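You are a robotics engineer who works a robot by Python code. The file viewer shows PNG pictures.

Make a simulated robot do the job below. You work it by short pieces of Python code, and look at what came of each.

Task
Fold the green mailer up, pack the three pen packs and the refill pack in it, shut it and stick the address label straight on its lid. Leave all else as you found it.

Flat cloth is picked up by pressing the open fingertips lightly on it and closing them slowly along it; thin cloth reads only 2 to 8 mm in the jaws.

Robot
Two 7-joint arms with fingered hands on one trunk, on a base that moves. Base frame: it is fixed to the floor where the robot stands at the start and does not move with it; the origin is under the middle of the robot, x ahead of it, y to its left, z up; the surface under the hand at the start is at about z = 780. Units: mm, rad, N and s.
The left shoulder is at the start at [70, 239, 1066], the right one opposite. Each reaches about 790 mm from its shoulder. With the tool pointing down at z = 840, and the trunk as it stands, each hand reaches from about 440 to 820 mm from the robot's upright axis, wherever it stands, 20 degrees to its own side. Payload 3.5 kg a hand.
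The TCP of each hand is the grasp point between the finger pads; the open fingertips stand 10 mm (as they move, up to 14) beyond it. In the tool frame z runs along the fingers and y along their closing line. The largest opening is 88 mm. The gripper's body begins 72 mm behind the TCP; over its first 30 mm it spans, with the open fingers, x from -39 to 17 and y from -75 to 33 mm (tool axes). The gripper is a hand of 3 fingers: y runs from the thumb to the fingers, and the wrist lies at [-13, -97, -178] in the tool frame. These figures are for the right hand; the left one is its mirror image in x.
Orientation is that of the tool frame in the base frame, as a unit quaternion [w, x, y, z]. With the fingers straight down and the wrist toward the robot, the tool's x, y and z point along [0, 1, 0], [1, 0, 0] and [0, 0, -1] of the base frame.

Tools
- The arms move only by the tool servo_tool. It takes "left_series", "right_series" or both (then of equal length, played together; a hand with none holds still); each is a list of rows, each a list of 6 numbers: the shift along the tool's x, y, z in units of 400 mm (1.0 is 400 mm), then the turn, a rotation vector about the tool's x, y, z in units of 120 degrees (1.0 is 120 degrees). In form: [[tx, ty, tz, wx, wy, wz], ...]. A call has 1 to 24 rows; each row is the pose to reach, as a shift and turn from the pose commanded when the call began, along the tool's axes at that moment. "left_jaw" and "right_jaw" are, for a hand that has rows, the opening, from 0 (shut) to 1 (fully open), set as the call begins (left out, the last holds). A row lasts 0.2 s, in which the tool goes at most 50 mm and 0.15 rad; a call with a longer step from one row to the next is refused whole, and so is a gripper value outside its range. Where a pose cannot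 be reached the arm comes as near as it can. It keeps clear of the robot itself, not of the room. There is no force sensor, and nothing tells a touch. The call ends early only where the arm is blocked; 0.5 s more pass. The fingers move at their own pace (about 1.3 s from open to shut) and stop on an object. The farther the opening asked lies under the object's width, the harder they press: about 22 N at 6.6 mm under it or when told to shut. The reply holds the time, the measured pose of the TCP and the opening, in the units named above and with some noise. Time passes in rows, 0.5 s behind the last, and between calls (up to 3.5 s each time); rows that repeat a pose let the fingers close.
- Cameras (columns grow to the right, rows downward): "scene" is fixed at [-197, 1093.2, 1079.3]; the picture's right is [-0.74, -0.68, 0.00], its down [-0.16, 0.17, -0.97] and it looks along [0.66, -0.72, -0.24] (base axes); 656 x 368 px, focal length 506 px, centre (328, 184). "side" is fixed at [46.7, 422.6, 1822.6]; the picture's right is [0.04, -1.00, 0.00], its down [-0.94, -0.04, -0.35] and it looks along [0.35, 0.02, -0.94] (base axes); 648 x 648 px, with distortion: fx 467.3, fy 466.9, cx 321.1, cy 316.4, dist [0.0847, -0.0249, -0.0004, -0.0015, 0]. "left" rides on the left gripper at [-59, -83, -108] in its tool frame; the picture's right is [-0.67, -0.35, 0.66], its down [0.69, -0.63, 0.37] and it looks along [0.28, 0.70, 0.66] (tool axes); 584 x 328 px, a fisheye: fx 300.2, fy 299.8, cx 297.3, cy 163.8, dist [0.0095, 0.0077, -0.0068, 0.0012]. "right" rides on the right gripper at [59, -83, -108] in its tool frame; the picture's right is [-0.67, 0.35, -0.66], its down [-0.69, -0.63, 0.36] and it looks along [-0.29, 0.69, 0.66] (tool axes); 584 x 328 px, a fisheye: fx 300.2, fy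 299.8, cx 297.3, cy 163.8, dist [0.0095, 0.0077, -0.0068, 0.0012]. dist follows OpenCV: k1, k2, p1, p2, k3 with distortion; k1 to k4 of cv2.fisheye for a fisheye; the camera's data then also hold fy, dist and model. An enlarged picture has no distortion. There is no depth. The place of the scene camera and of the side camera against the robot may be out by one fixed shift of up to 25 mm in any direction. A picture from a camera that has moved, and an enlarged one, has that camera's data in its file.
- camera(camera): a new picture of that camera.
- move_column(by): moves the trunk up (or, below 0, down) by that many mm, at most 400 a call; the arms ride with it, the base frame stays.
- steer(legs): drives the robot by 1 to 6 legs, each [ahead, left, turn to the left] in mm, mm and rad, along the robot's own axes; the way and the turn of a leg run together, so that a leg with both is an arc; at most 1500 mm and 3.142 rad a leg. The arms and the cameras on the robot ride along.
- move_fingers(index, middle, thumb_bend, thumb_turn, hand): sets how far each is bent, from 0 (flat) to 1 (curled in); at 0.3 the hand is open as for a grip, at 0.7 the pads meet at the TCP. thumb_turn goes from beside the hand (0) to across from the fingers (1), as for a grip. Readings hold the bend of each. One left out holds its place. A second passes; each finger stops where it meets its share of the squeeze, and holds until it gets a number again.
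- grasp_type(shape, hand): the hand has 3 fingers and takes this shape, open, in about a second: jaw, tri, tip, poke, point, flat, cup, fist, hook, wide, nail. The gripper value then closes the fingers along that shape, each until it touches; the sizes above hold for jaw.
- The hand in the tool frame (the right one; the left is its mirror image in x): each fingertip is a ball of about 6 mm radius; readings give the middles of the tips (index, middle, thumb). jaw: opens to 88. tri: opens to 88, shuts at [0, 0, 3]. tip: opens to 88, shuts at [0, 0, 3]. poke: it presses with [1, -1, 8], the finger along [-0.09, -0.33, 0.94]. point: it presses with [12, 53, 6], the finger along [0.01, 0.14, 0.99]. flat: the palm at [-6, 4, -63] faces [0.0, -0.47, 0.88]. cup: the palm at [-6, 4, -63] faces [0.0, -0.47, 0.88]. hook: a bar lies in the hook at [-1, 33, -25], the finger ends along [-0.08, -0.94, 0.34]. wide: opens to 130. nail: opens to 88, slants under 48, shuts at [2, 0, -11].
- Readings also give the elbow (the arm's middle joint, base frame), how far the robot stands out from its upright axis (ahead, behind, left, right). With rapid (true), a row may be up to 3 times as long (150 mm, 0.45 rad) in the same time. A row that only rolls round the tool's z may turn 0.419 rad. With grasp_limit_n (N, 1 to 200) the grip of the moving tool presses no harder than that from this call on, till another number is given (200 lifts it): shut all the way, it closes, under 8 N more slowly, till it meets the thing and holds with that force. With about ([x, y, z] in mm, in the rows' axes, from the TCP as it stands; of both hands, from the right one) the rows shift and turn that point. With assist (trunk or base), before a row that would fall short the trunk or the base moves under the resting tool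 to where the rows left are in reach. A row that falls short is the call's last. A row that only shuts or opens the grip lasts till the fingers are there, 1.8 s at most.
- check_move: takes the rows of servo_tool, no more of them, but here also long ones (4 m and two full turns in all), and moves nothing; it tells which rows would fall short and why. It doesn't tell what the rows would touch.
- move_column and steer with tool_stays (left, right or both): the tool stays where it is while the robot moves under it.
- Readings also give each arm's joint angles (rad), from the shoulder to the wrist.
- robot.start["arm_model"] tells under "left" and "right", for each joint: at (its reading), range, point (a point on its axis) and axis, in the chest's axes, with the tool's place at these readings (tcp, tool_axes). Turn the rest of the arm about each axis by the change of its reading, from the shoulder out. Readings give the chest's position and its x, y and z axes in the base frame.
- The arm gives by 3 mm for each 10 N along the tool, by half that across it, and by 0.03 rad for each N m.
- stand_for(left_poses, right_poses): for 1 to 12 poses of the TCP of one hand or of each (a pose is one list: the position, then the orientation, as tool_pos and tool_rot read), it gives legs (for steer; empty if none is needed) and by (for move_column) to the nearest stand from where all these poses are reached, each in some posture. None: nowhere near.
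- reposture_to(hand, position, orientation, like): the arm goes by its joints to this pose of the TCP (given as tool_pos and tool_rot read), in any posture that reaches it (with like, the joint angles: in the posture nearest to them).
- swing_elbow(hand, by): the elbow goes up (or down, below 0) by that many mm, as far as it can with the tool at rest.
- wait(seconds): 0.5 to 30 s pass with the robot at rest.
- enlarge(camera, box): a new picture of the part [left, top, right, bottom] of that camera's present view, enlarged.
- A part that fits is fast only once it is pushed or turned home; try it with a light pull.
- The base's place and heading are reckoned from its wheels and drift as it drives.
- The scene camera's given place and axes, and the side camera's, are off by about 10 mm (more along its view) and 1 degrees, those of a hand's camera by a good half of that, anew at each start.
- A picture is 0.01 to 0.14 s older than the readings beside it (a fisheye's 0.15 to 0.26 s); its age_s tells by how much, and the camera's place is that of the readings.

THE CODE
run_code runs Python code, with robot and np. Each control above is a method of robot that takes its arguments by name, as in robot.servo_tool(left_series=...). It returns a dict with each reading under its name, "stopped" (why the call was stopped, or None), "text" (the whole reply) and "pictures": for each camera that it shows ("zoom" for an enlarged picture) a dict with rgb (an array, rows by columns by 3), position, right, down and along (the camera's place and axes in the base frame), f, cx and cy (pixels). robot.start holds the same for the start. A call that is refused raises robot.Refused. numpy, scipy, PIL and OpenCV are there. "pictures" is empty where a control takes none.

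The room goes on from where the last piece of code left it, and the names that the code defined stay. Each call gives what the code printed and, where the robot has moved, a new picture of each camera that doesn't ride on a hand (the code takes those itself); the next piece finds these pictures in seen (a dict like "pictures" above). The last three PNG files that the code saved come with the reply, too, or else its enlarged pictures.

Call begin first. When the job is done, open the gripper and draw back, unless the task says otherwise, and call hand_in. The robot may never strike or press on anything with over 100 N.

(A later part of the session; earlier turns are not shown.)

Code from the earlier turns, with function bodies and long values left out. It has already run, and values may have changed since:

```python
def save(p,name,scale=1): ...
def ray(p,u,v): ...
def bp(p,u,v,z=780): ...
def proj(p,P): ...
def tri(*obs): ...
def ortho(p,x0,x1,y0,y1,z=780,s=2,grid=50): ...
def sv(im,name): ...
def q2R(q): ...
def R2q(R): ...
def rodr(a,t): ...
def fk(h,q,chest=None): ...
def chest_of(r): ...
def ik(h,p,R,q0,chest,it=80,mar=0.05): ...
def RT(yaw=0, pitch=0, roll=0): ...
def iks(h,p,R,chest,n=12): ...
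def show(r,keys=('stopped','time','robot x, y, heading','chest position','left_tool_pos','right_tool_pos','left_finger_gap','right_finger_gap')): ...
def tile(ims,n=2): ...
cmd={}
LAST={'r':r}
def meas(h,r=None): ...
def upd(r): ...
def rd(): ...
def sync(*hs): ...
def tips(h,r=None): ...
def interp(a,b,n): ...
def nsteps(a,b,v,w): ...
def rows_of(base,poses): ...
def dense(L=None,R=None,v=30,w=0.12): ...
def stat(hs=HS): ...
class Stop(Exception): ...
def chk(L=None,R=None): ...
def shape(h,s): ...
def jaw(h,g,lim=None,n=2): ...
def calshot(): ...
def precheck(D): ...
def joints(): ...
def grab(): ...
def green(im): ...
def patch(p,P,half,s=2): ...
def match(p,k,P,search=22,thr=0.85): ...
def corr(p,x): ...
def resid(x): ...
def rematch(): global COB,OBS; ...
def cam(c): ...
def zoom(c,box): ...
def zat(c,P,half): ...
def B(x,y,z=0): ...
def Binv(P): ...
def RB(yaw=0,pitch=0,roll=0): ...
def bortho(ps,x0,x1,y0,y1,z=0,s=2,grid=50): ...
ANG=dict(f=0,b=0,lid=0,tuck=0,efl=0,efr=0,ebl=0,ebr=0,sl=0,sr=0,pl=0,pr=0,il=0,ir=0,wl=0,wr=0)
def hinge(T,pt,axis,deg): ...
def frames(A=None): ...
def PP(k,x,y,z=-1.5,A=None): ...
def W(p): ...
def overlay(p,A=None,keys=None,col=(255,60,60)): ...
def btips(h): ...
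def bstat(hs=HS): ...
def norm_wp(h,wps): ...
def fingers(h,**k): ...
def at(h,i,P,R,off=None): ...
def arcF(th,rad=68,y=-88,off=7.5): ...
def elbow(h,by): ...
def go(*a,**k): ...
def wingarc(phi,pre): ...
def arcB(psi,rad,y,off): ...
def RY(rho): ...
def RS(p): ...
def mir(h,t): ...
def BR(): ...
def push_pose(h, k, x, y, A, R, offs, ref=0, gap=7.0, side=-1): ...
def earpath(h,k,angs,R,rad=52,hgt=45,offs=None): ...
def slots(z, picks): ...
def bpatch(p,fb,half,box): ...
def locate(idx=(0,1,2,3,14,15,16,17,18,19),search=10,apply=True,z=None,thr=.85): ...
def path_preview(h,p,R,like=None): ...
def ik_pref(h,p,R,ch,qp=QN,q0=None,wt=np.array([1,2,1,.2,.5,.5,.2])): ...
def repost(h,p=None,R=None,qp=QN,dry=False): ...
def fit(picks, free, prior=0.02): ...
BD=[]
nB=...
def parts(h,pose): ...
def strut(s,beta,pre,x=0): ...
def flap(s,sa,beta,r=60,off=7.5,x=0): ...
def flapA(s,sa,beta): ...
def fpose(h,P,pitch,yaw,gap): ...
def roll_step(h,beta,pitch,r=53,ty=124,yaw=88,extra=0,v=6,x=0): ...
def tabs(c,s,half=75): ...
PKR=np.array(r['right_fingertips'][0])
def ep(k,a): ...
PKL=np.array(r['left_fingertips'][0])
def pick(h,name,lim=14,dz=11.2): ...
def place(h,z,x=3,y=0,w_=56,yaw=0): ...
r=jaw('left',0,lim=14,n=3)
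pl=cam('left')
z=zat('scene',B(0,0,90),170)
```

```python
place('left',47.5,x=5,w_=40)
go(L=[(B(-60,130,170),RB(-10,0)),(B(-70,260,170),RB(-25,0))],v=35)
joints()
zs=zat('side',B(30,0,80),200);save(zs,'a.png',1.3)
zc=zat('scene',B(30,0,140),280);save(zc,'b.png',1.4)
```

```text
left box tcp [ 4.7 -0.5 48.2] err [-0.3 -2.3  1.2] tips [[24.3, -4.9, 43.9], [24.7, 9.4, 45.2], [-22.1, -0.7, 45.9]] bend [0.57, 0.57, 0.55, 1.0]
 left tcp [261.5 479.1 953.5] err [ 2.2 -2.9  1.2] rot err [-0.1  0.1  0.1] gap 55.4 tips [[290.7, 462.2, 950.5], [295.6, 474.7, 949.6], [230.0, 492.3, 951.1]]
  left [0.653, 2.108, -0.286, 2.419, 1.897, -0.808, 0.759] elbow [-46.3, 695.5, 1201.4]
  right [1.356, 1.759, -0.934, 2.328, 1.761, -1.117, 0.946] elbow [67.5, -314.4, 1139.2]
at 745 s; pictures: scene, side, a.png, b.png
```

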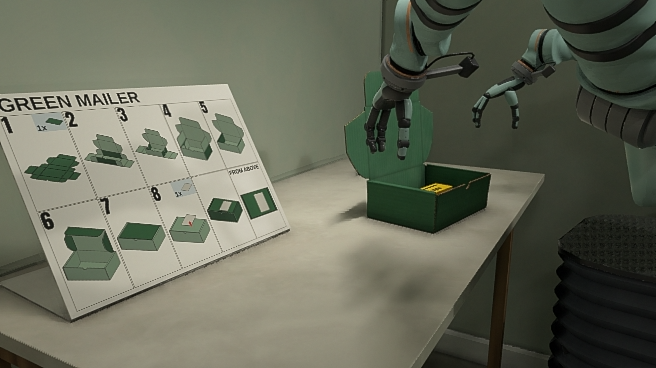

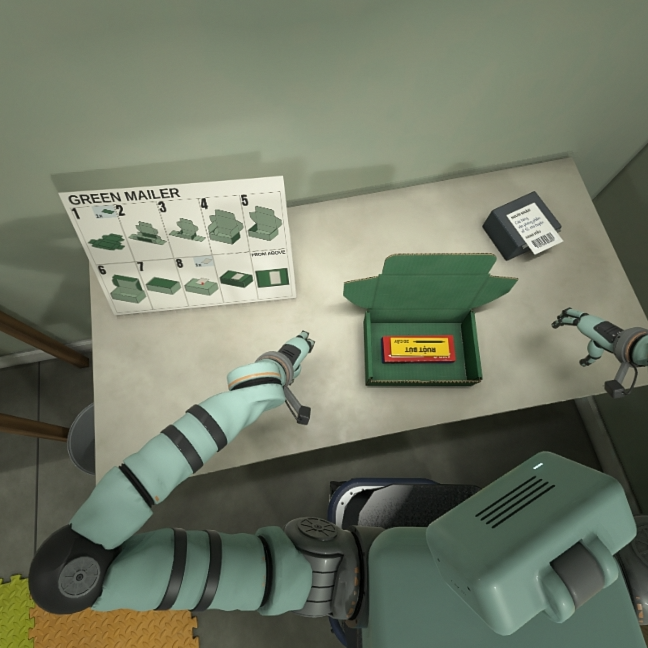

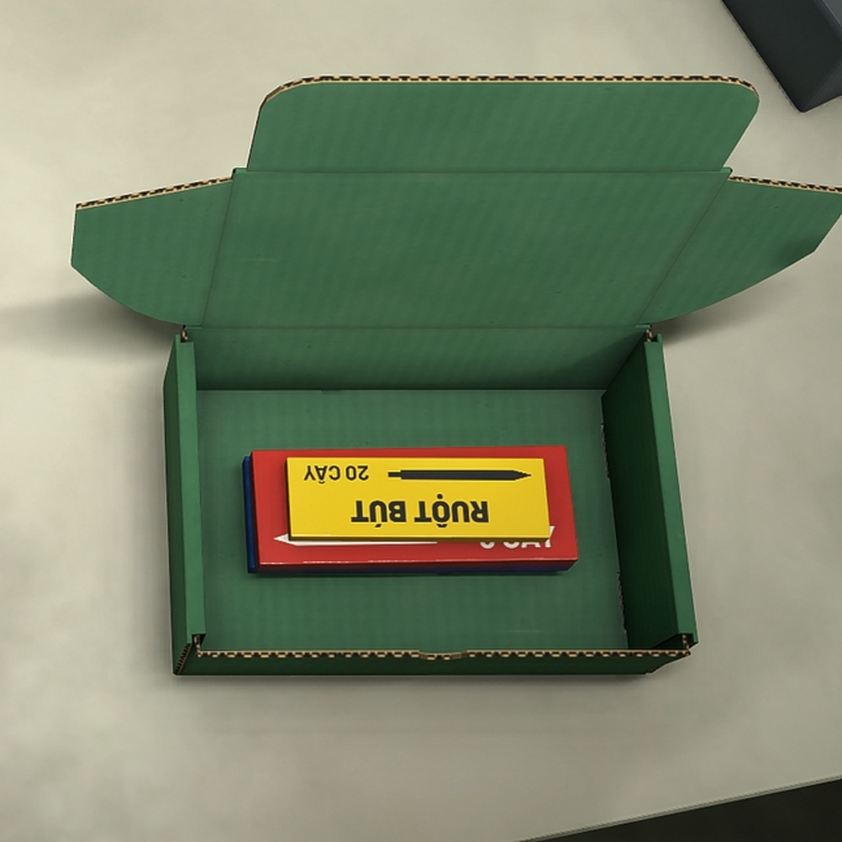

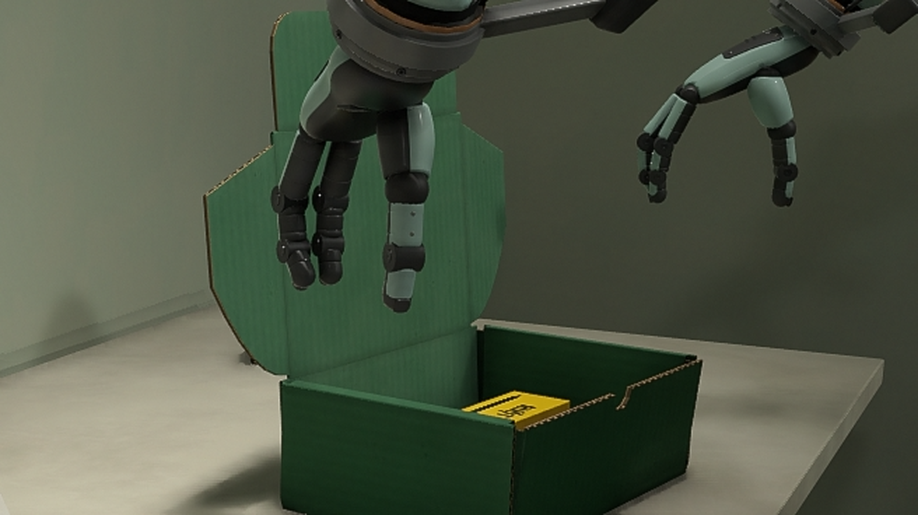

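```python
go(L=[(B(-50,100,150),RB(-5,0)),(B(0,45,110),RB(0,0))],v=35,lj=1.0,lim=200,quiet=True)
go(L=[B(1,45,40)],v=20,quiet=True);bstat(['left'])
e=B(1,45,40)-meas('left')[0];e[2]=0
go(L=[B(1,45,4)+e],v=9,quiet=True);bstat(['left'])
shape('right','poke');rd()
def wing_pose(h,a,yaw,pitch=60,d=50,s=66,gap=6.5,A=None):
    sg=1 if h=='left' else -1;k='wl' if sg>0 else 'wr'
    return push_pose(h,k,149.3+s,sg*(105+d),{**(A or {}),k:a},RB(-sg*yaw,pitch),[PKL if sg>0 else PKR],gap=gap)
p0=wing_pose('right',-7.5,92,gap=22);print(Binv(p0[0]))
pre=(p0[0]+BR()@np.array([0,-70,10]),p0[1])
go(R=[(B(40,-290,160),RB(60,35)),pre],v=35);joints()
zs=zat('side',B(30,-60,100),220);save(zs,'a.png',1.2)
```

```text
left box tcp [ 0.4 43.5 40.9] err [-0.6 -1.5  0.9] tips [[49.3, 38.6, 38.3], [51.1, 52.2, 36.1], [-50.0, 42.9, 40.3]] bend [0.3, 0.3, 0.36, 0.97]
 left box tcp [ 0.6 43.6  9.6] err [-1.1 -3.   5.6] tips [[49.6, 38.6, 7.7], [51.6, 53.2, 7.6], [-49.8, 43.2, 8.3]] bend [0.3, 0.29, 0.36, 0.97]
[ 122.1 -154.6  134.1]
 right tcp [473.1   7.6 925.9] err [ 0.8  1.4 -0.5] rot err [ 0.2  0.  -0.1] gap 0.2 tips [[469.7, 10.0, 925.3], [483.7, -28.0, 942.9], [470.5, -24.4, 940.3]]
  left [1.311, 0.74, -1.192, 2.124, 1.229, -2.012, 2.229] elbow [208.5, 564.2, 958.8]
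  right [1.077, 0.588, 0.136, 0.813, 2.88, -2.189, -0.607] elbow [215.7, -147.4, 911.4]
at 756 s; pictures: scene, side, a.png
```

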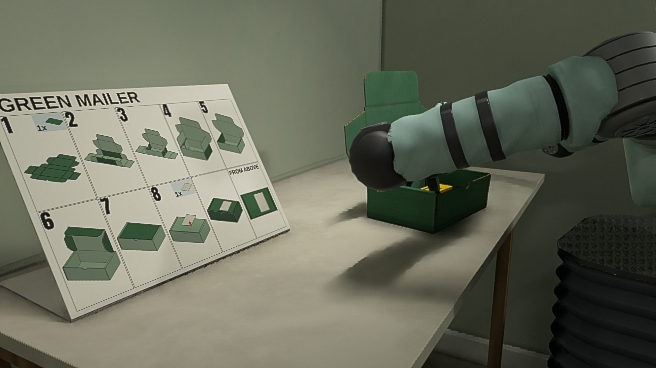

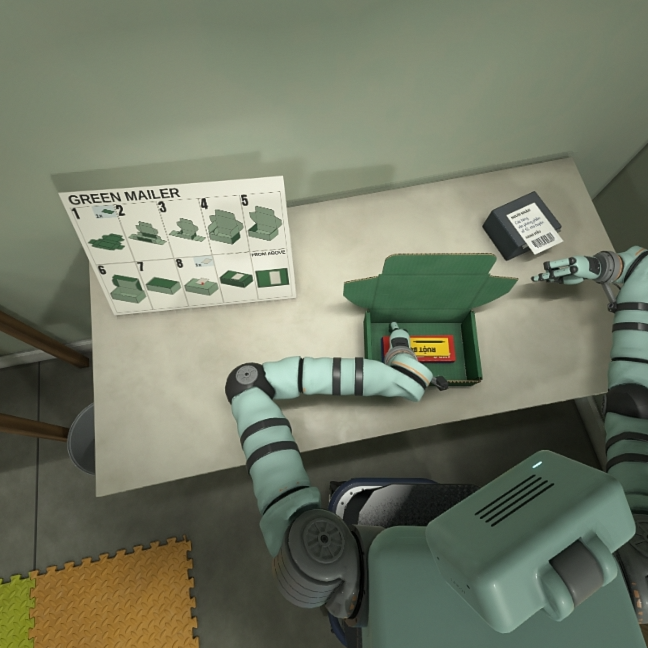

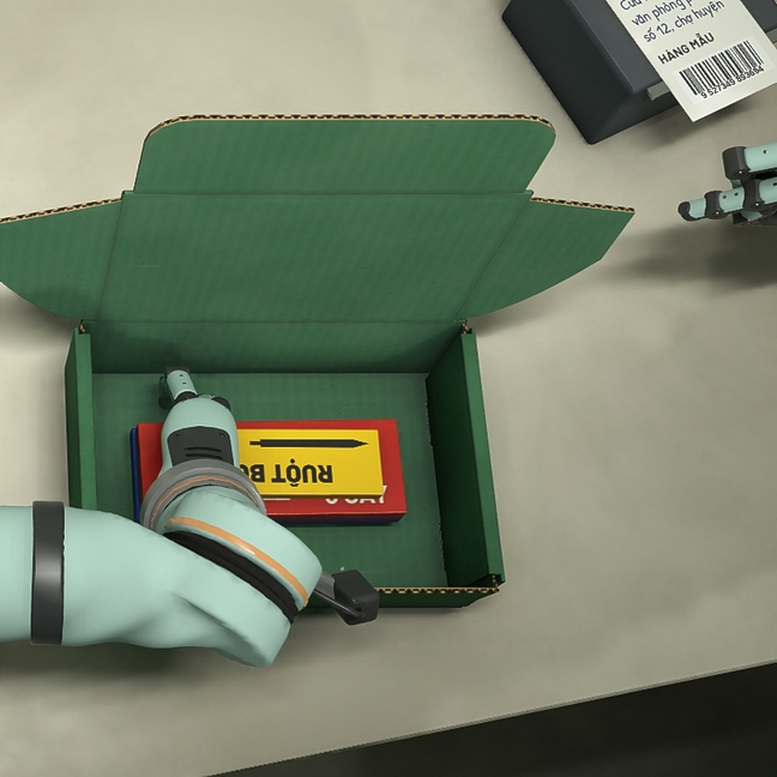

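```python
elbow('left',170);elbow('right',110);joints()
go(R=[p0],v=20,quiet=True)
go(R=[wing_pose('right',a,92-0.1*max(a,0)) for a in (-7.5,5,15,25,35,45)],v=10);bstat()
zs=zat('side',B(30,-40,100),200);save(zs,'a.png',1.2)
zc=zat('scene',B(50,0,150),260);save(zc,'b.png',1.4)
```

```text
elbow left [237.2, 520.0, 1127.9] [1.955, 0.759, -1.894, 2.124, 1.203, -1.454, 2.484] None
 elbow right [218.2, -147.5, 911.0] [1.075, 0.592, 0.134, 0.817, 2.876, -2.185, -0.609] None
  left [1.955, 0.759, -1.894, 2.124, 1.204, -1.454, 2.484] elbow [237.2, 520.0, 1127.9]
  right [1.075, 0.592, 0.134, 0.817, 2.876, -2.185, -0.609] elbow [218.2, -147.5, 911.0]
LOW ELBOW right [210.5, -99.9, 881.5]
 right tcp [410.5  76.1 926.3] err [ 0.5 -2.8  1.2] rot err [ 0.1 -0.2 -0.1] gap 0.2 tips [[408.6, 77.2, 924.8], [418.3, 39.8, 943.4], [405.4, 44.4, 940.7]]
LOW ELBOW right [153.3, -106.6, 825.5]
 left box tcp [ 2.4 43.8 10.4] err [ 0.7 -2.8  6.4] tips [[51.4, 38.9, 8.9], [52.5, 53.6, 8.8], [-47.5, 44.0, 8.8]] bend [0.3, 0.3, 0.36, 0.97]
 right box tcp [  63.4 -152.1  144. ] err [ 0.4 -2.8  1.2] tips [[61.6, -150.9, 142.5], [69.6, -188.7, 161.1], [56.9, -183.5, 158.4]] bend [0.71, 0.93, 1.0, 1.0]
at 764 s; pictures: scene, side, a.png, b.png
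```

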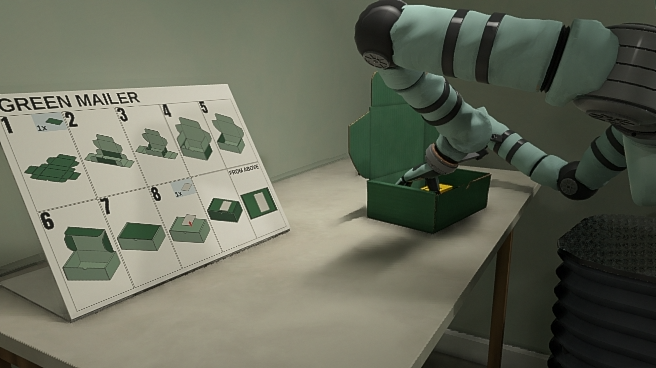

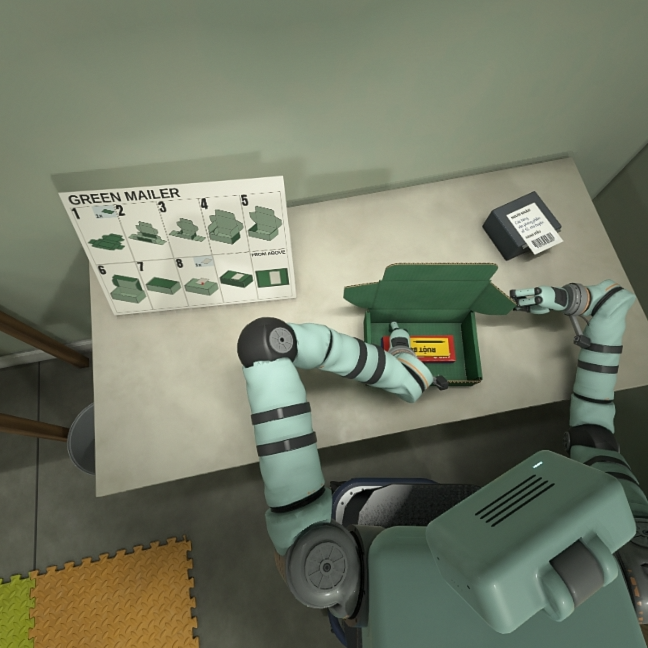

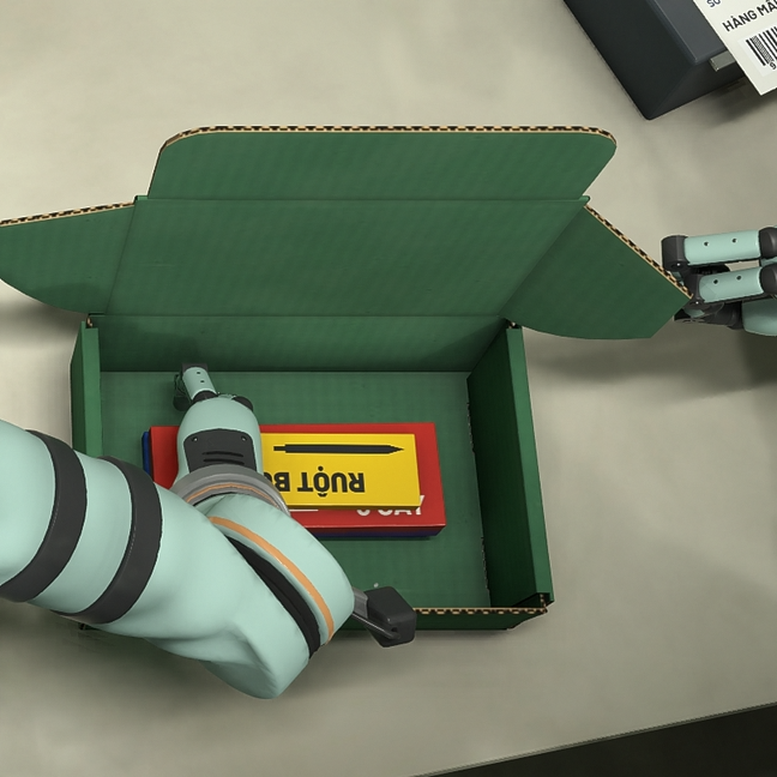

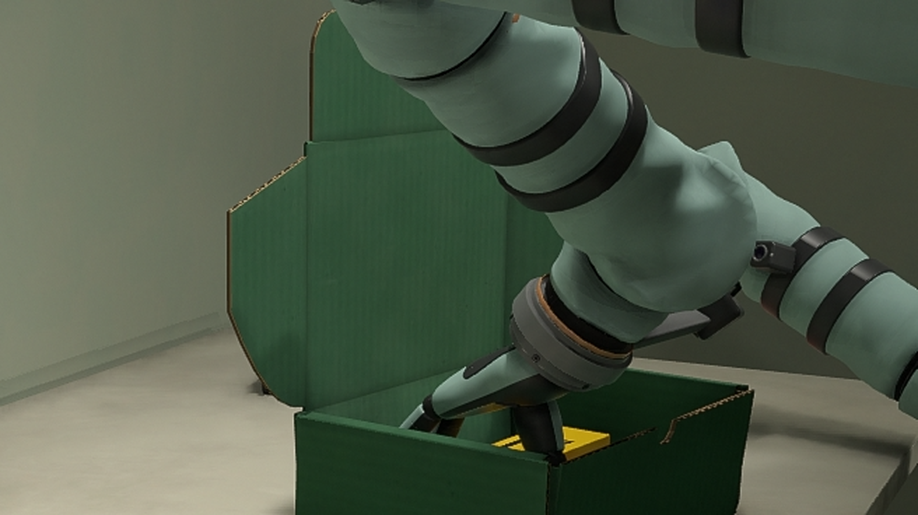

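```python
joints();ch=chest_of(LAST['r']);q0=np.array(LAST['r']['right_joint angles'])
for a,yw,pt in [(45,87,60),(45,75,45),(45,70,35),(45,65,30),(90,60,40),(90,60,30),(130,55,40),(130,50,30)]:
    p,R=wing_pose('right',a,yw,pt)
    q,e=ik_pref('right',p,R,ch,np.array([1.3,1.2,-1,2,1.6,-1.5,.7]),q0=q0)
    print(a,yw,pt,np.round(q,2).tolist(),round(e,4),fk('right',q,ch)[2][3])
print([j['range'] for j in robot.start['arm_model']['right']['joints']] if 'joints' in robot.start['arm_model']['right'] else robot.start['arm_model']['right'].keys())
```

```text
left [1.953, 0.757, -1.894, 2.121, 1.203, -1.452, 2.482] elbow [237.2, 520.0, 1127.9]
  right [0.794, 0.346, 0.271, 1.468, 2.503, -1.876, -0.492] elbow [153.3, -106.6, 825.5]
45 87 60 [0.79, 0.75, -0.22, 1.46, 2.81, -1.4, -0.94] 0.0 [ 150.6 -204.3  875.4]
45 75 45 [0.81, 1.04, -0.41, 1.74, 2.54, -0.92, -0.87] 0.0004 [ 138.3 -261.3  932.8]
45 70 35 [0.9, 1.14, -0.51, 1.83, 2.29, -0.83, -0.59] 0.001 [ 144.2 -273.6  968.3]
45 65 30 [0.96, 1.21, -0.59, 1.91, 2.1, -0.75, -0.36] 0.0002 [ 146.3 -279.6  991.5]
90 60 40 [0.89, 1.23, -0.65, 2.08, 1.73, -0.38, -0.2] 0.0005 [ 132.6 -286.9  984. ]
90 60 30 [1.04, 1.25, -0.72, 2.08, 1.68, -0.59, 0.06] 0.0002 [ 151.  -280.4 1008.8]
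130 55 40 [0.95, 1.13, -0.7, 2.13, 1.1, -0.45, 0.45] 0.0004 [ 154.3 -266.   969.1]
130 50 30 [1.1, 1.14, -0.78, 2.16, 1.11, -0.74, 0.73] 0.0002 [ 174.7 -257.3  995.2]
dict_keys(['at', 'range', 'point', 'axis', 'slides', 'tcp', 'tool_axes'])
at 764 s; pictures: none, as the robot has not moved
```

```python
go(R=[wing_pose('right',43,78,52,s=75,gap=8)],v=8,w=.06);elbow('right',150)
go(R=[wing_pose('right',43,72,44,s=88,gap=8)],v=8,w=.06);elbow('right',120);joints()
go(R=[wing_pose('right',a,72-(a-45)*.15,44,s=88) for a in (55,65,75,85,95)],v=9);joints()
zs=zat('side',B(30,-40,100),200);save(zs,'a.png',1.2)
pr_=cam('right');save(pr_,'b.png',1.5)
```

```text
right tcp [414.   76.9 934. ] err [ 0.6  0.1 -0.1] rot err [ 0.1  0.1 -0.3] gap 0.2 tips [[412.3, 78.1, 932.3], [416.1, 42.5, 956.0], [404.8, 49.3, 953.2]]
LOW ELBOW right [142.4, -109.5, 818.5]
 elbow right [137.8, -259.0, 931.4] [0.827, 1.049, -0.461, 1.663, 2.824, -0.962, -1.086] None
 right tcp [414.2  76.4 946.9] err [-0.7 -0.4 -0.5] rot err [-0. -0. -0.] gap 0.2 tips [[413.5, 80.2, 945.8], [413.7, 45.2, 973.4], [403.0, 52.7, 969.9]]
 elbow right [142.6, -284.2, 1011.2] [1.012, 1.286, -0.737, 1.801, 2.848, -0.675, -1.124] None
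  left [1.957, 0.761, -1.894, 2.124, 1.206, -1.452, 2.482] elbow [237.2, 520.0, 1127.9]
  right [1.012, 1.286, -0.737, 1.801, 2.848, -0.675, -1.124] elbow [142.6, -284.2, 1011.2]
 right tcp [389.1 114.7 951.5] err [-0.6 -0.4  0.7] rot err [0.3 0.1 0.2] gap 0.2 tips [[389.5, 118.0, 950.6], [384.7, 83.7, 977.9], [375.1, 92.5, 974.4]]
  left [1.953, 0.759, -1.895, 2.121, 1.203, -1.45, 2.482] elbow [237.2, 520.0, 1127.9]
  right [1.044, 1.326, -0.819, 2.04, 2.477, -0.281, -0.913] elbow [139.7, -289.2, 1023.0]
at 775 s; pictures: scene, side, a.png, b.png
```

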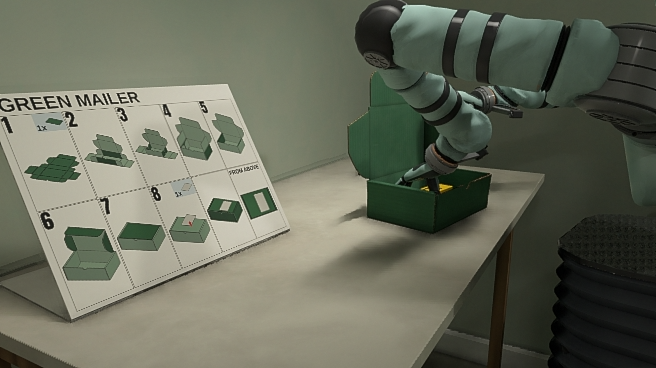

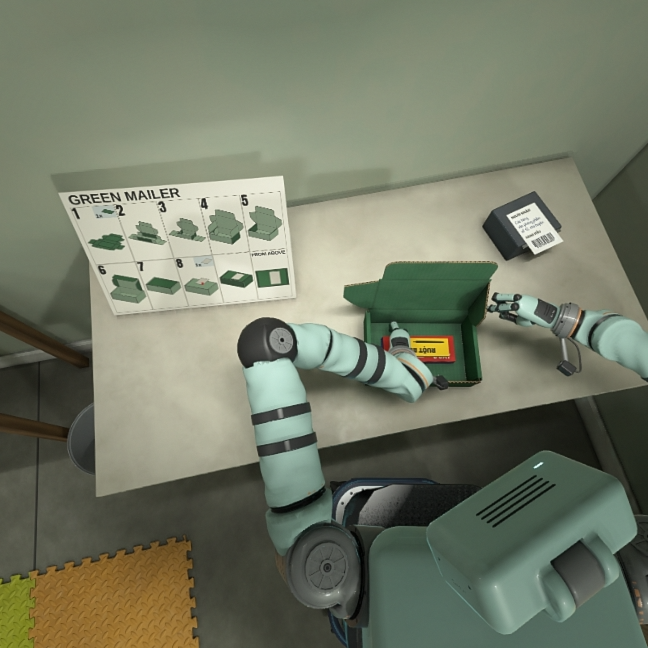

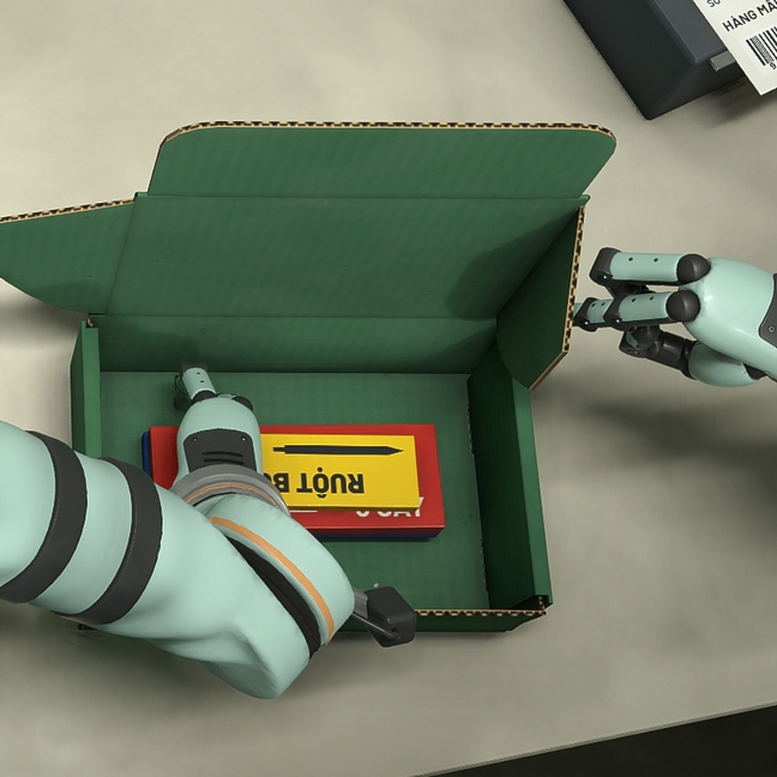

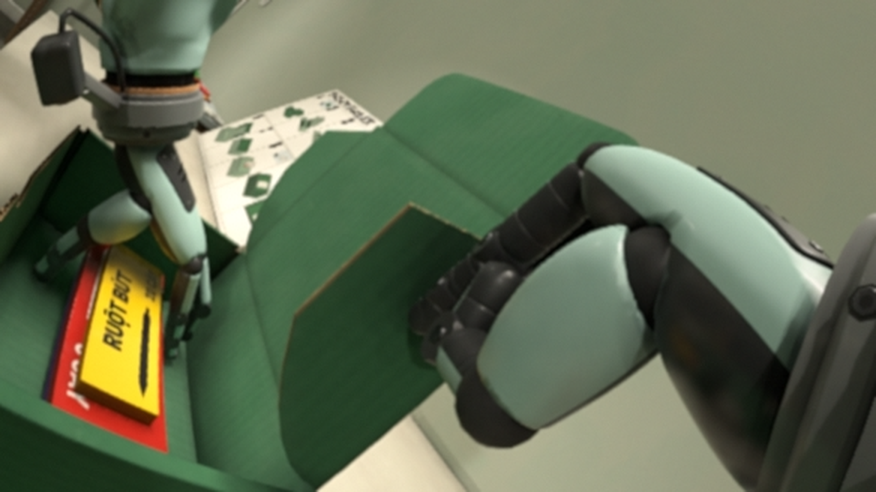

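```python
s=1.2
fit([(zs,'lid',293.8,105,135/s,196/s),(zs,'lid',293.8,-105,588/s,198/s),(zs,'wr',263.5,-170,568/s,352/s),(zs,'wr',212.5,-170,533/s,388/s)],['lid','wr'])
A0={'lid':ANG['lid']-1}
go(R=[wing_pose('right',a,64-(a-95)*.2,46,s=88,d=48,A={'lid':ANG['lid']-(a-95)*.12}) for a in (100,110,120,130)],v=8);joints()
zs=zat('side',B(30,-40,100),200);save(zs,'a.png',1.2)
```

```text
{'lid': np.float64(3.5), 'wr': np.float64(95.2)} res [-1.5  0.6 -2.  -0.  -0.4 -0.3  0.4  0.2]
 right tcp [391.1 143.4 947.5] err [-0.9 -0.1 -0.4] rot err [ 0.1 -0.1  0.1] gap 0.2 tips [[392.0, 146.7, 946.7], [382.2, 112.6, 972.8], [373.8, 122.6, 969.5]]
  left [1.951, 0.757, -1.895, 2.119, 1.203, -1.45, 2.48] elbow [237.2, 520.0, 1127.9]
  right [1.353, 1.358, -1.241, 2.145, 2.367, 0.164, -0.962] elbow [160.8, -273.5, 1066.7]
at 779 s; pictures: scene, side, a.png
```

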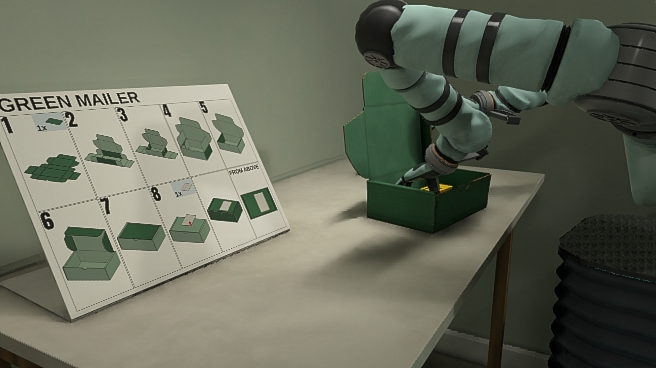

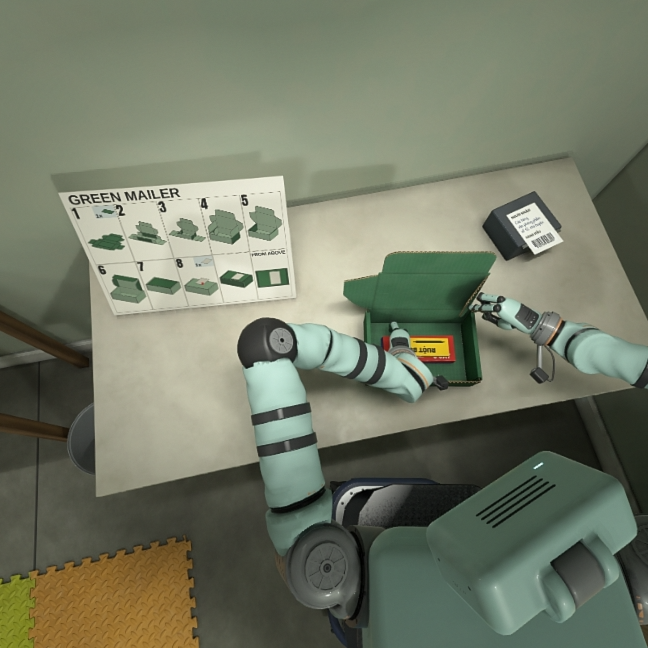

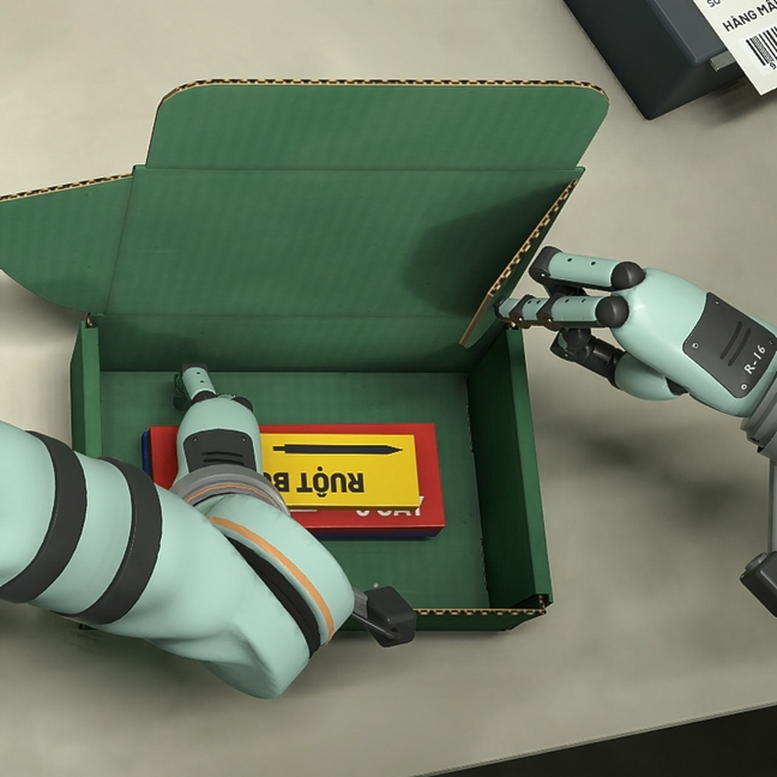

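```python
fit([(zs,'lid',293.8,105,134/s,167/s),(zs,'lid',293.8,-105,583/s,168/s),(zs,'wr',263.5,-170,489/s,301/s),(zs,'wr',212.5,-170,462/s,343/s)],['lid','wr'])
go(R=[wing_pose('right',a,60,46,s=88,d=50,A={'lid':-2}) for a in (115,100,85,72)],v=7);joints()
zs=zat('side',B(30,-40,100),200);save(zs,'a.png',1.2)
```

```text
{'lid': np.float64(-2.4), 'wr': np.float64(128.4)} res [-1.8  1.  -1.8  0.9  0.6 -2.3  0.   1.3]
 right tcp [392.   94.7 948.4] err [-1.3 -1.  -0.7] rot err [ 0.2 -0.2 -0.1] gap 0.2 tips [[391.8, 97.8, 945.3], [384.5, 63.4, 973.7], [375.7, 73.1, 970.4]]
  left [1.951, 0.757, -1.894, 2.119, 1.203, -1.449, 2.478] elbow [237.2, 520.0, 1127.9]
  right [0.92, 1.353, -0.721, 2.077, 2.402, -0.202, -0.897] elbow [122.5, -300.4, 1014.4]
at 783 s; pictures: scene, side, a.png
```

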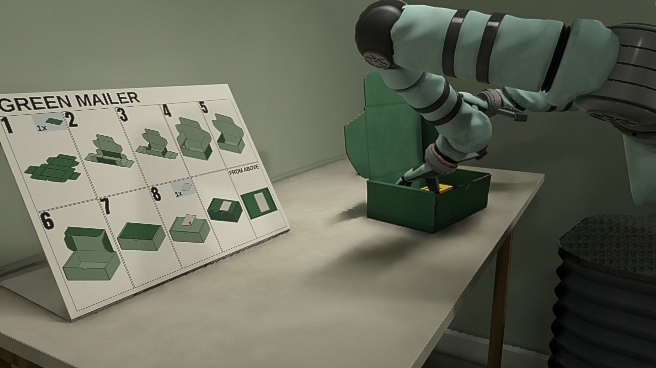

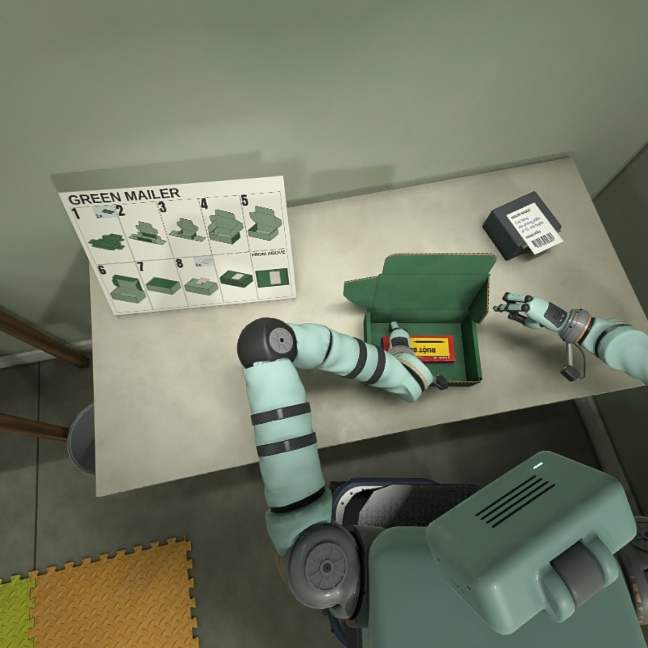

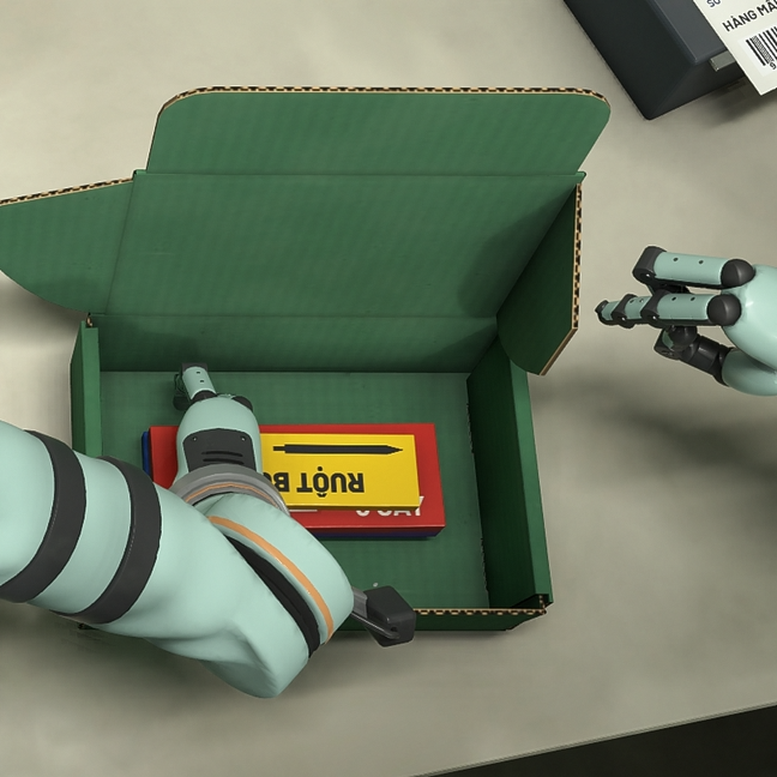

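```python
fit([(zs,'lid',293.8,105,135/s,171/s),(zs,'lid',293.8,-105,585/s,173/s),(zs,'wr',263.5,-170,576/s,329/s),(zs,'wr',212.5,-170,543/s,374/s)],['lid','wr'])
go(L=[B(1,45,60)],v=15,quiet=True)
go(L=[B(-20,50,120),(B(-70,150,150),RB(-20,10)),(B(-40,260,165),RB(-55,30))],R=[(B(-20,-190,170),RB(45,30))],v=35,quiet=True)
shape('left','poke');shape('right','jaw');rd();joints()
for a,yw in ((0,85),(45,75),(90,65),(130,57)):
    P=wing_pose('left',a,yw,46,s=88);print(a,{k:round(float((v-BD[1])@nB)) for k,v in parts('left',P).items()})
go(R=[(B(-60,-110,160),RB(15,5)),(B(-10,-25,125),RB(0,0))],v=30,rj=1.0,quiet=True);joints()
```

```text
{'lid': np.float64(-1.5), 'wr': np.float64(92.1)} res [-2.1  1.1 -2.4  0.5 -0.  -0.8  0.1 -0. ]
CHECK: ['left hand would fall short: row 7, 8, 9, 10, 11, 12, 13, 14 (row 7: joint 3, 4 at its end (1 is at the shoulder); short by 17.0 mm and 0.052 rad; another posture of the arm reaches the last pose; with assist the robot looks for a place from which the rows are in reach)'] of 14
Traceback (most recent call last):
  File "code119", line 3, in <module>
    go(L=[B(-20,50,120),(B(-70,150,150),RB(-20,10)),(B(-40,260,165),RB(-55,30))],R=[(B(-20,-190,170),RB(45,30))],v=35,quiet=True)
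    ~~^^^^^^^^^^^^^^^^^^^^^^^^^^^^^^^^^^^^^^^^^^^^^^^^^^^^^^^^^^^^^^^^^^^^^^^^^^^^^^^^^^^^^^^^^^^^^^^^^^^^^^^^^^^^^^^^^^^^^^^^^^^
  File "code31", line 7, in go
    r=_go(*a,**k)
  File "code16", line 18, in go
    if check and not precheck(D): raise Stop('unreachable')
                                  ^^^^^^^^^^^^^^^^^^^^^^^^^
Stop: unreachable
at 787 s; pictures: scene, side
```

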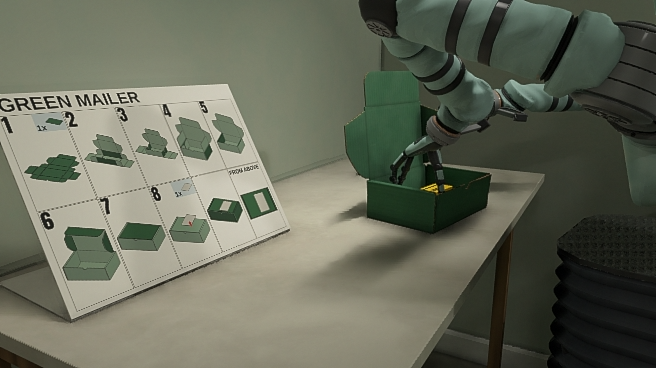

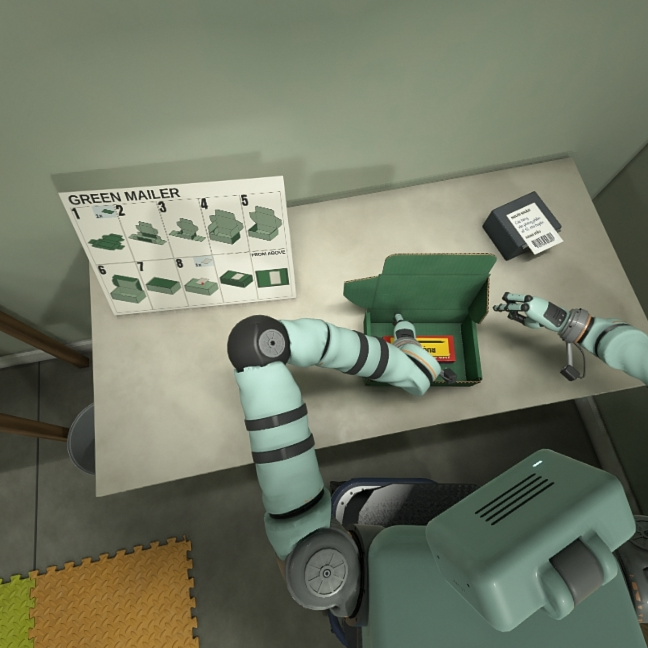

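```python
go(L=[B(-10,50,115),(B(-15,150,120),RB(-25,0)),(B(0,250,150),RB(-60,20))],R=[(B(-20,-190,170),RB(45,30))],v=35,quiet=True)
shape('left','poke');shape('right','jaw');rd();joints()
for a,yw in ((0,85),(45,75),(90,65),(130,57)):
    P=wing_pose('left',a,yw,46,s=88);print(a,{k:round(float((v-BD[1])@nB)) for k,v in parts('left',P).items()})
go(R=[(B(-55,-110,160),RB(15,5)),(B(-20,-25,125),RB(0,0))],v=30,rj=1.0,quiet=True);joints()
```

```text
left [1.723, 1.831, -1.632, 2.072, 2.801, -0.602, -0.965] elbow [7.9, 719.8, 1146.8]
  right [2.574, 1.77, -2.56, 2.429, 2.883, 0.19, -1.299] elbow [57.5, -304.0, 1181.1]
0 {'wrist': 131, 'flange': 130, 'cam': 178}
45 {'wrist': 197, 'flange': 187, 'cam': 234}
90 {'wrist': 249, 'flange': 232, 'cam': 275}
130 {'wrist': 270, 'flange': 247, 'cam': 286}
CHECK: ['right hand would fall short: row 1, 2, 3, 4, 5, 6, 7, 8, 9, 10 (row 1: joint 3, 5 at its end (1 is at the shoulder); short by 15.0 mm and 0.122 rad; another posture of the arm reaches the last pose; with assist the robot looks for a place from which the rows are in reach)'] of 10
Traceback (most recent call last):
  File "code120", line 5, in <module>
    go(R=[(B(-55,-110,160),RB(15,5)),(B(-20,-25,125),RB(0,0))],v=30,rj=1.0,quiet=True);joints()
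    ~~^^^^^^^^^^^^^^^^^^^^^^^^^^^^^^^^^^^^^^^^^^^^^^^^^^^^^^^^^^^^^^^^^^^^^^^^^^^^^^^^
  File "code31", line 7, in go
    r=_go(*a,**k)
  File "code16", line 18, in go
    if check and not precheck(D): raise Stop('unreachable')
                                  ^^^^^^^^^^^^^^^^^^^^^^^^^
Stop: unreachable
at 796 s; pictures: scene, side
```

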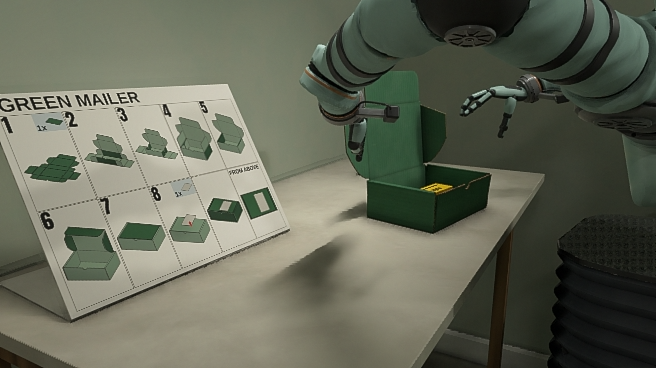

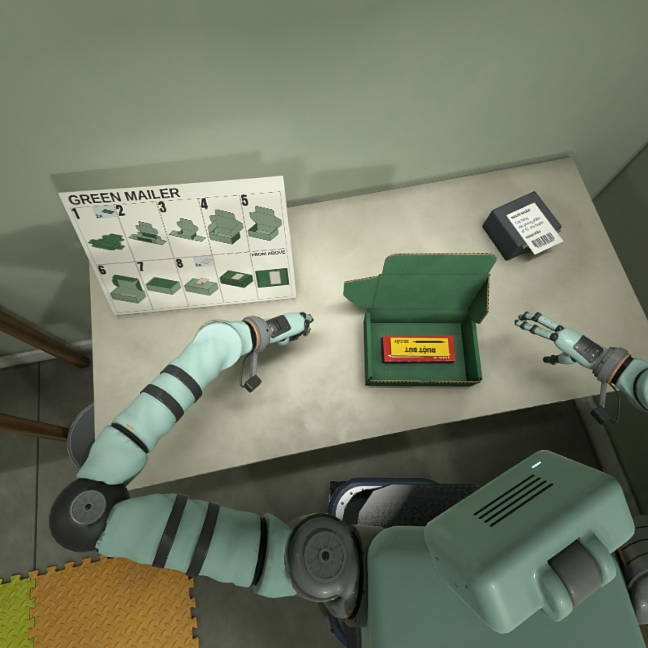

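```python
repost('right',B(-10,-240,170),RB(35,5),dry=True)
repost('right',B(-10,-240,170),RB(35,5),qp=np.array([1.3,1.5,-1,2.2,1.8,-1,.6]),dry=True)
```

```text
right [2.57, 1.77, -2.56, 2.43, 2.88, 0.19, -1.3] -> [0.94, 1.58, -0.43, 2.27, 1.8, -1.19, 0.75] 0.0007 tcp box range [ -71.5 -240.1  159.6] [ -10.  -139.1  181.3] elbow [  86.9 -319.1 1079.7] min z 1080
right [2.57, 1.77, -2.56, 2.43, 2.88, 0.19, -1.3] -> [1.33, 1.72, -0.92, 2.29, 1.78, -0.97, 0.71] 0.0005 tcp box range [ -58.5 -240.   163.6] [ -10.1 -155.9  183.1] elbow [  77.4 -315.2 1128.8] min z 1129
at 796 s; pictures: none, as the robot has not moved
```

```python
QU=np.array([1.3,1.5,-1,2.2,1.8,-1,.6])
repost('right',B(-10,-240,170),RB(35,5),qp=QU)
go(R=[(B(-50,-170,150),RB(15,0)),(B(-50,-40,130),RB(0,0)),(B(0,-20,110),RB(0,0))],v=30,rj=1.0,quiet=True);joints()
go(R=[B(1,-20,40)],v=20,quiet=True)
e=B(1,-20,40)-meas('right')[0];e[2]=0
go(R=[B(1,-20,4.5)+e],v=9,quiet=True);bstat(['right'])
ANG['lid']=-3
p0=wing_pose('left',0,82,46,s=88,gap=24);print(Binv(p0[0]))
pre=(p0[0]+BR()@np.array([-5,65,5]),p0[1])
go(L=[(B(50,250,160),RB(-70,35)),pre],v=30);joints()
zs=zat('side',B(30,80,100),220);save(zs,'a.png',1.2)
```

```text
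right [2.57, 1.77, -2.56, 2.43, 2.88, 0.19, -1.3] -> [1.33, 1.72, -0.92, 2.29, 1.78, -0.97, 0.71] 0.0005 tcp box range [ -58.5 -240.   163.6] [ -10.1 -155.9  183.1] elbow [  77.4 -315.2 1128.8] min z 1129
None [1.346, 1.74, -0.92, 2.293, 1.798, -0.965, 0.688] [73.0, -312.1, 1130.6]
  left [1.719, 1.827, -1.639, 2.072, 2.805, -0.595, -0.976] elbow [3.3, 715.6, 1148.7]
  right [1.784, 0.737, -1.335, 2.084, 1.614, -1.955, 2.386] elbow [272.2, -97.8, 1092.3]
 right box tcp [  1.1 -19.6   8.3] err [0.2 0.2 3.8] tips [[50.0, -15.1, 7.0], [50.9, -28.2, 5.4], [-48.6, -20.3, 7.5]] bend [0.3, 0.3, 0.35, 0.97]
[120.  158.3 158.4]
 left tcp [445.1 452.8 945. ] err [-0.6 -0.6 -0.7] rot err [ 0.1  0.2 -0.5] gap 0.0 tips [[443.7, 451.0, 943.1], [447.9, 484.1, 970.3], [435.6, 479.2, 967.0]]
  left [0.963, 0.794, -0.024, 1.185, 2.677, -1.785, -0.625] elbow [147.8, 619.8, 919.3]
  right [1.583, 0.653, -1.447, 2.032, 1.293, -1.883, 2.396] elbow [270.4, -93.2, 1020.6]
at 811 s; pictures: scene, side, a.png
```

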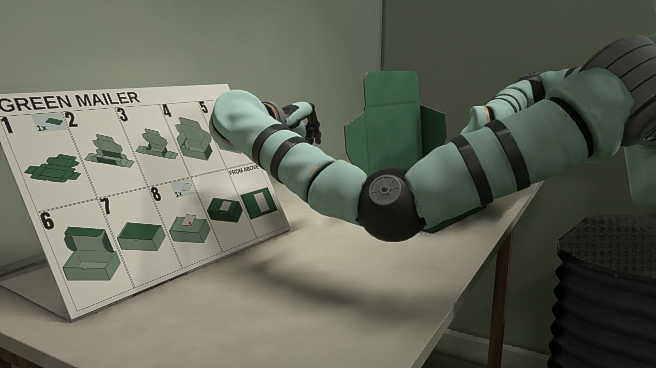

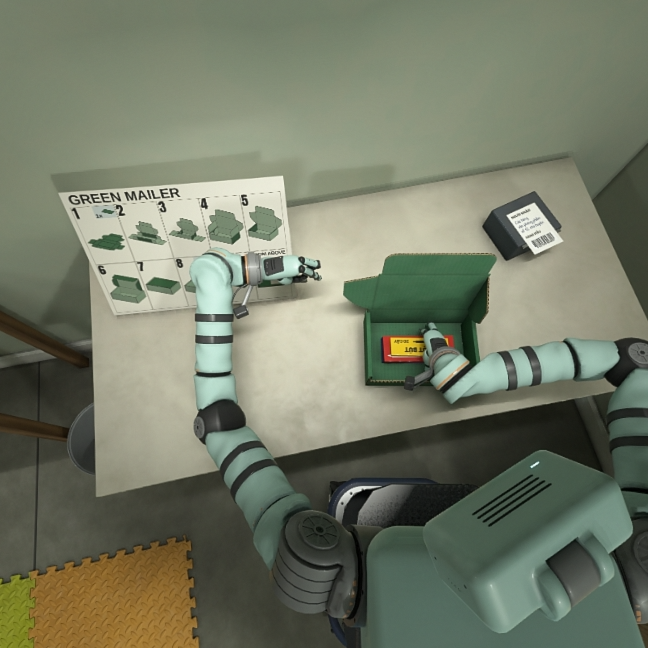

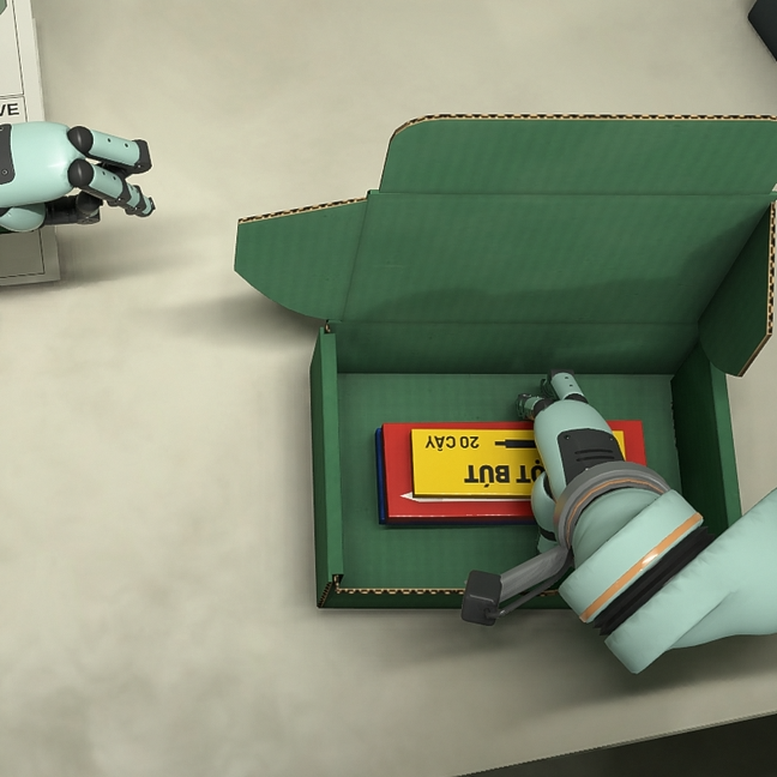

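```python
def upel(h,z=1000):
    e=LAST['r'][h+'_elbow'][2]
    if e<z: elbow(h,min(150,z+50-e))
go(R=cmd['right'][0]+[0,0,-1],quiet=True)
upel('left')
go(L=[wing_pose('left',0,79,44,s=88,gap=24)],v=18,quiet=True);upel('left')
go(L=[wing_pose('left',a,78-.15*a,44,s=88,A={'lid':-3+a*.12}) for a in (0,12,24,36,48)],v=9,quiet=True);upel('left');joints()
go(L=[wing_pose('left',a,78-.15*a,44,s=88,A={'lid':3}) for a in (58,68,78,88,96)],v=9,quiet=True);upel('left');joints()
zs=zat('side',B(30,40,100),200);save(zs,'a.png',1.2)
```

```text
elbow left [138.3, 645.3, 945.1] [0.986, 0.942, -0.271, 1.189, 2.845, -1.609, -0.799] None
 elbow left [141.3, 651.9, 966.8] [1.061, 1.023, -0.569, 1.365, 2.824, -1.199, -0.958] None
 elbow left [78.6, 703.4, 1007.0] [0.922, 1.319, -0.653, 1.848, 2.84, -0.677, -1.115] None
  left [0.922, 1.319, -0.653, 1.848, 2.84, -0.677, -1.115] elbow [78.6, 703.4, 1007.0]
  right [1.583, 0.651, -1.447, 2.03, 1.292, -1.885, 2.398] elbow [269.8, -91.7, 1019.9]
  left [0.934, 1.351, -0.714, 2.066, 2.466, -0.316, -0.895] elbow [76.0, 711.1, 1017.8]
  right [1.58, 0.651, -1.449, 2.028, 1.288, -1.881, 2.396] elbow [266.0, -94.6, 1018.8]
at 823 s; pictures: scene, side, a.png
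```

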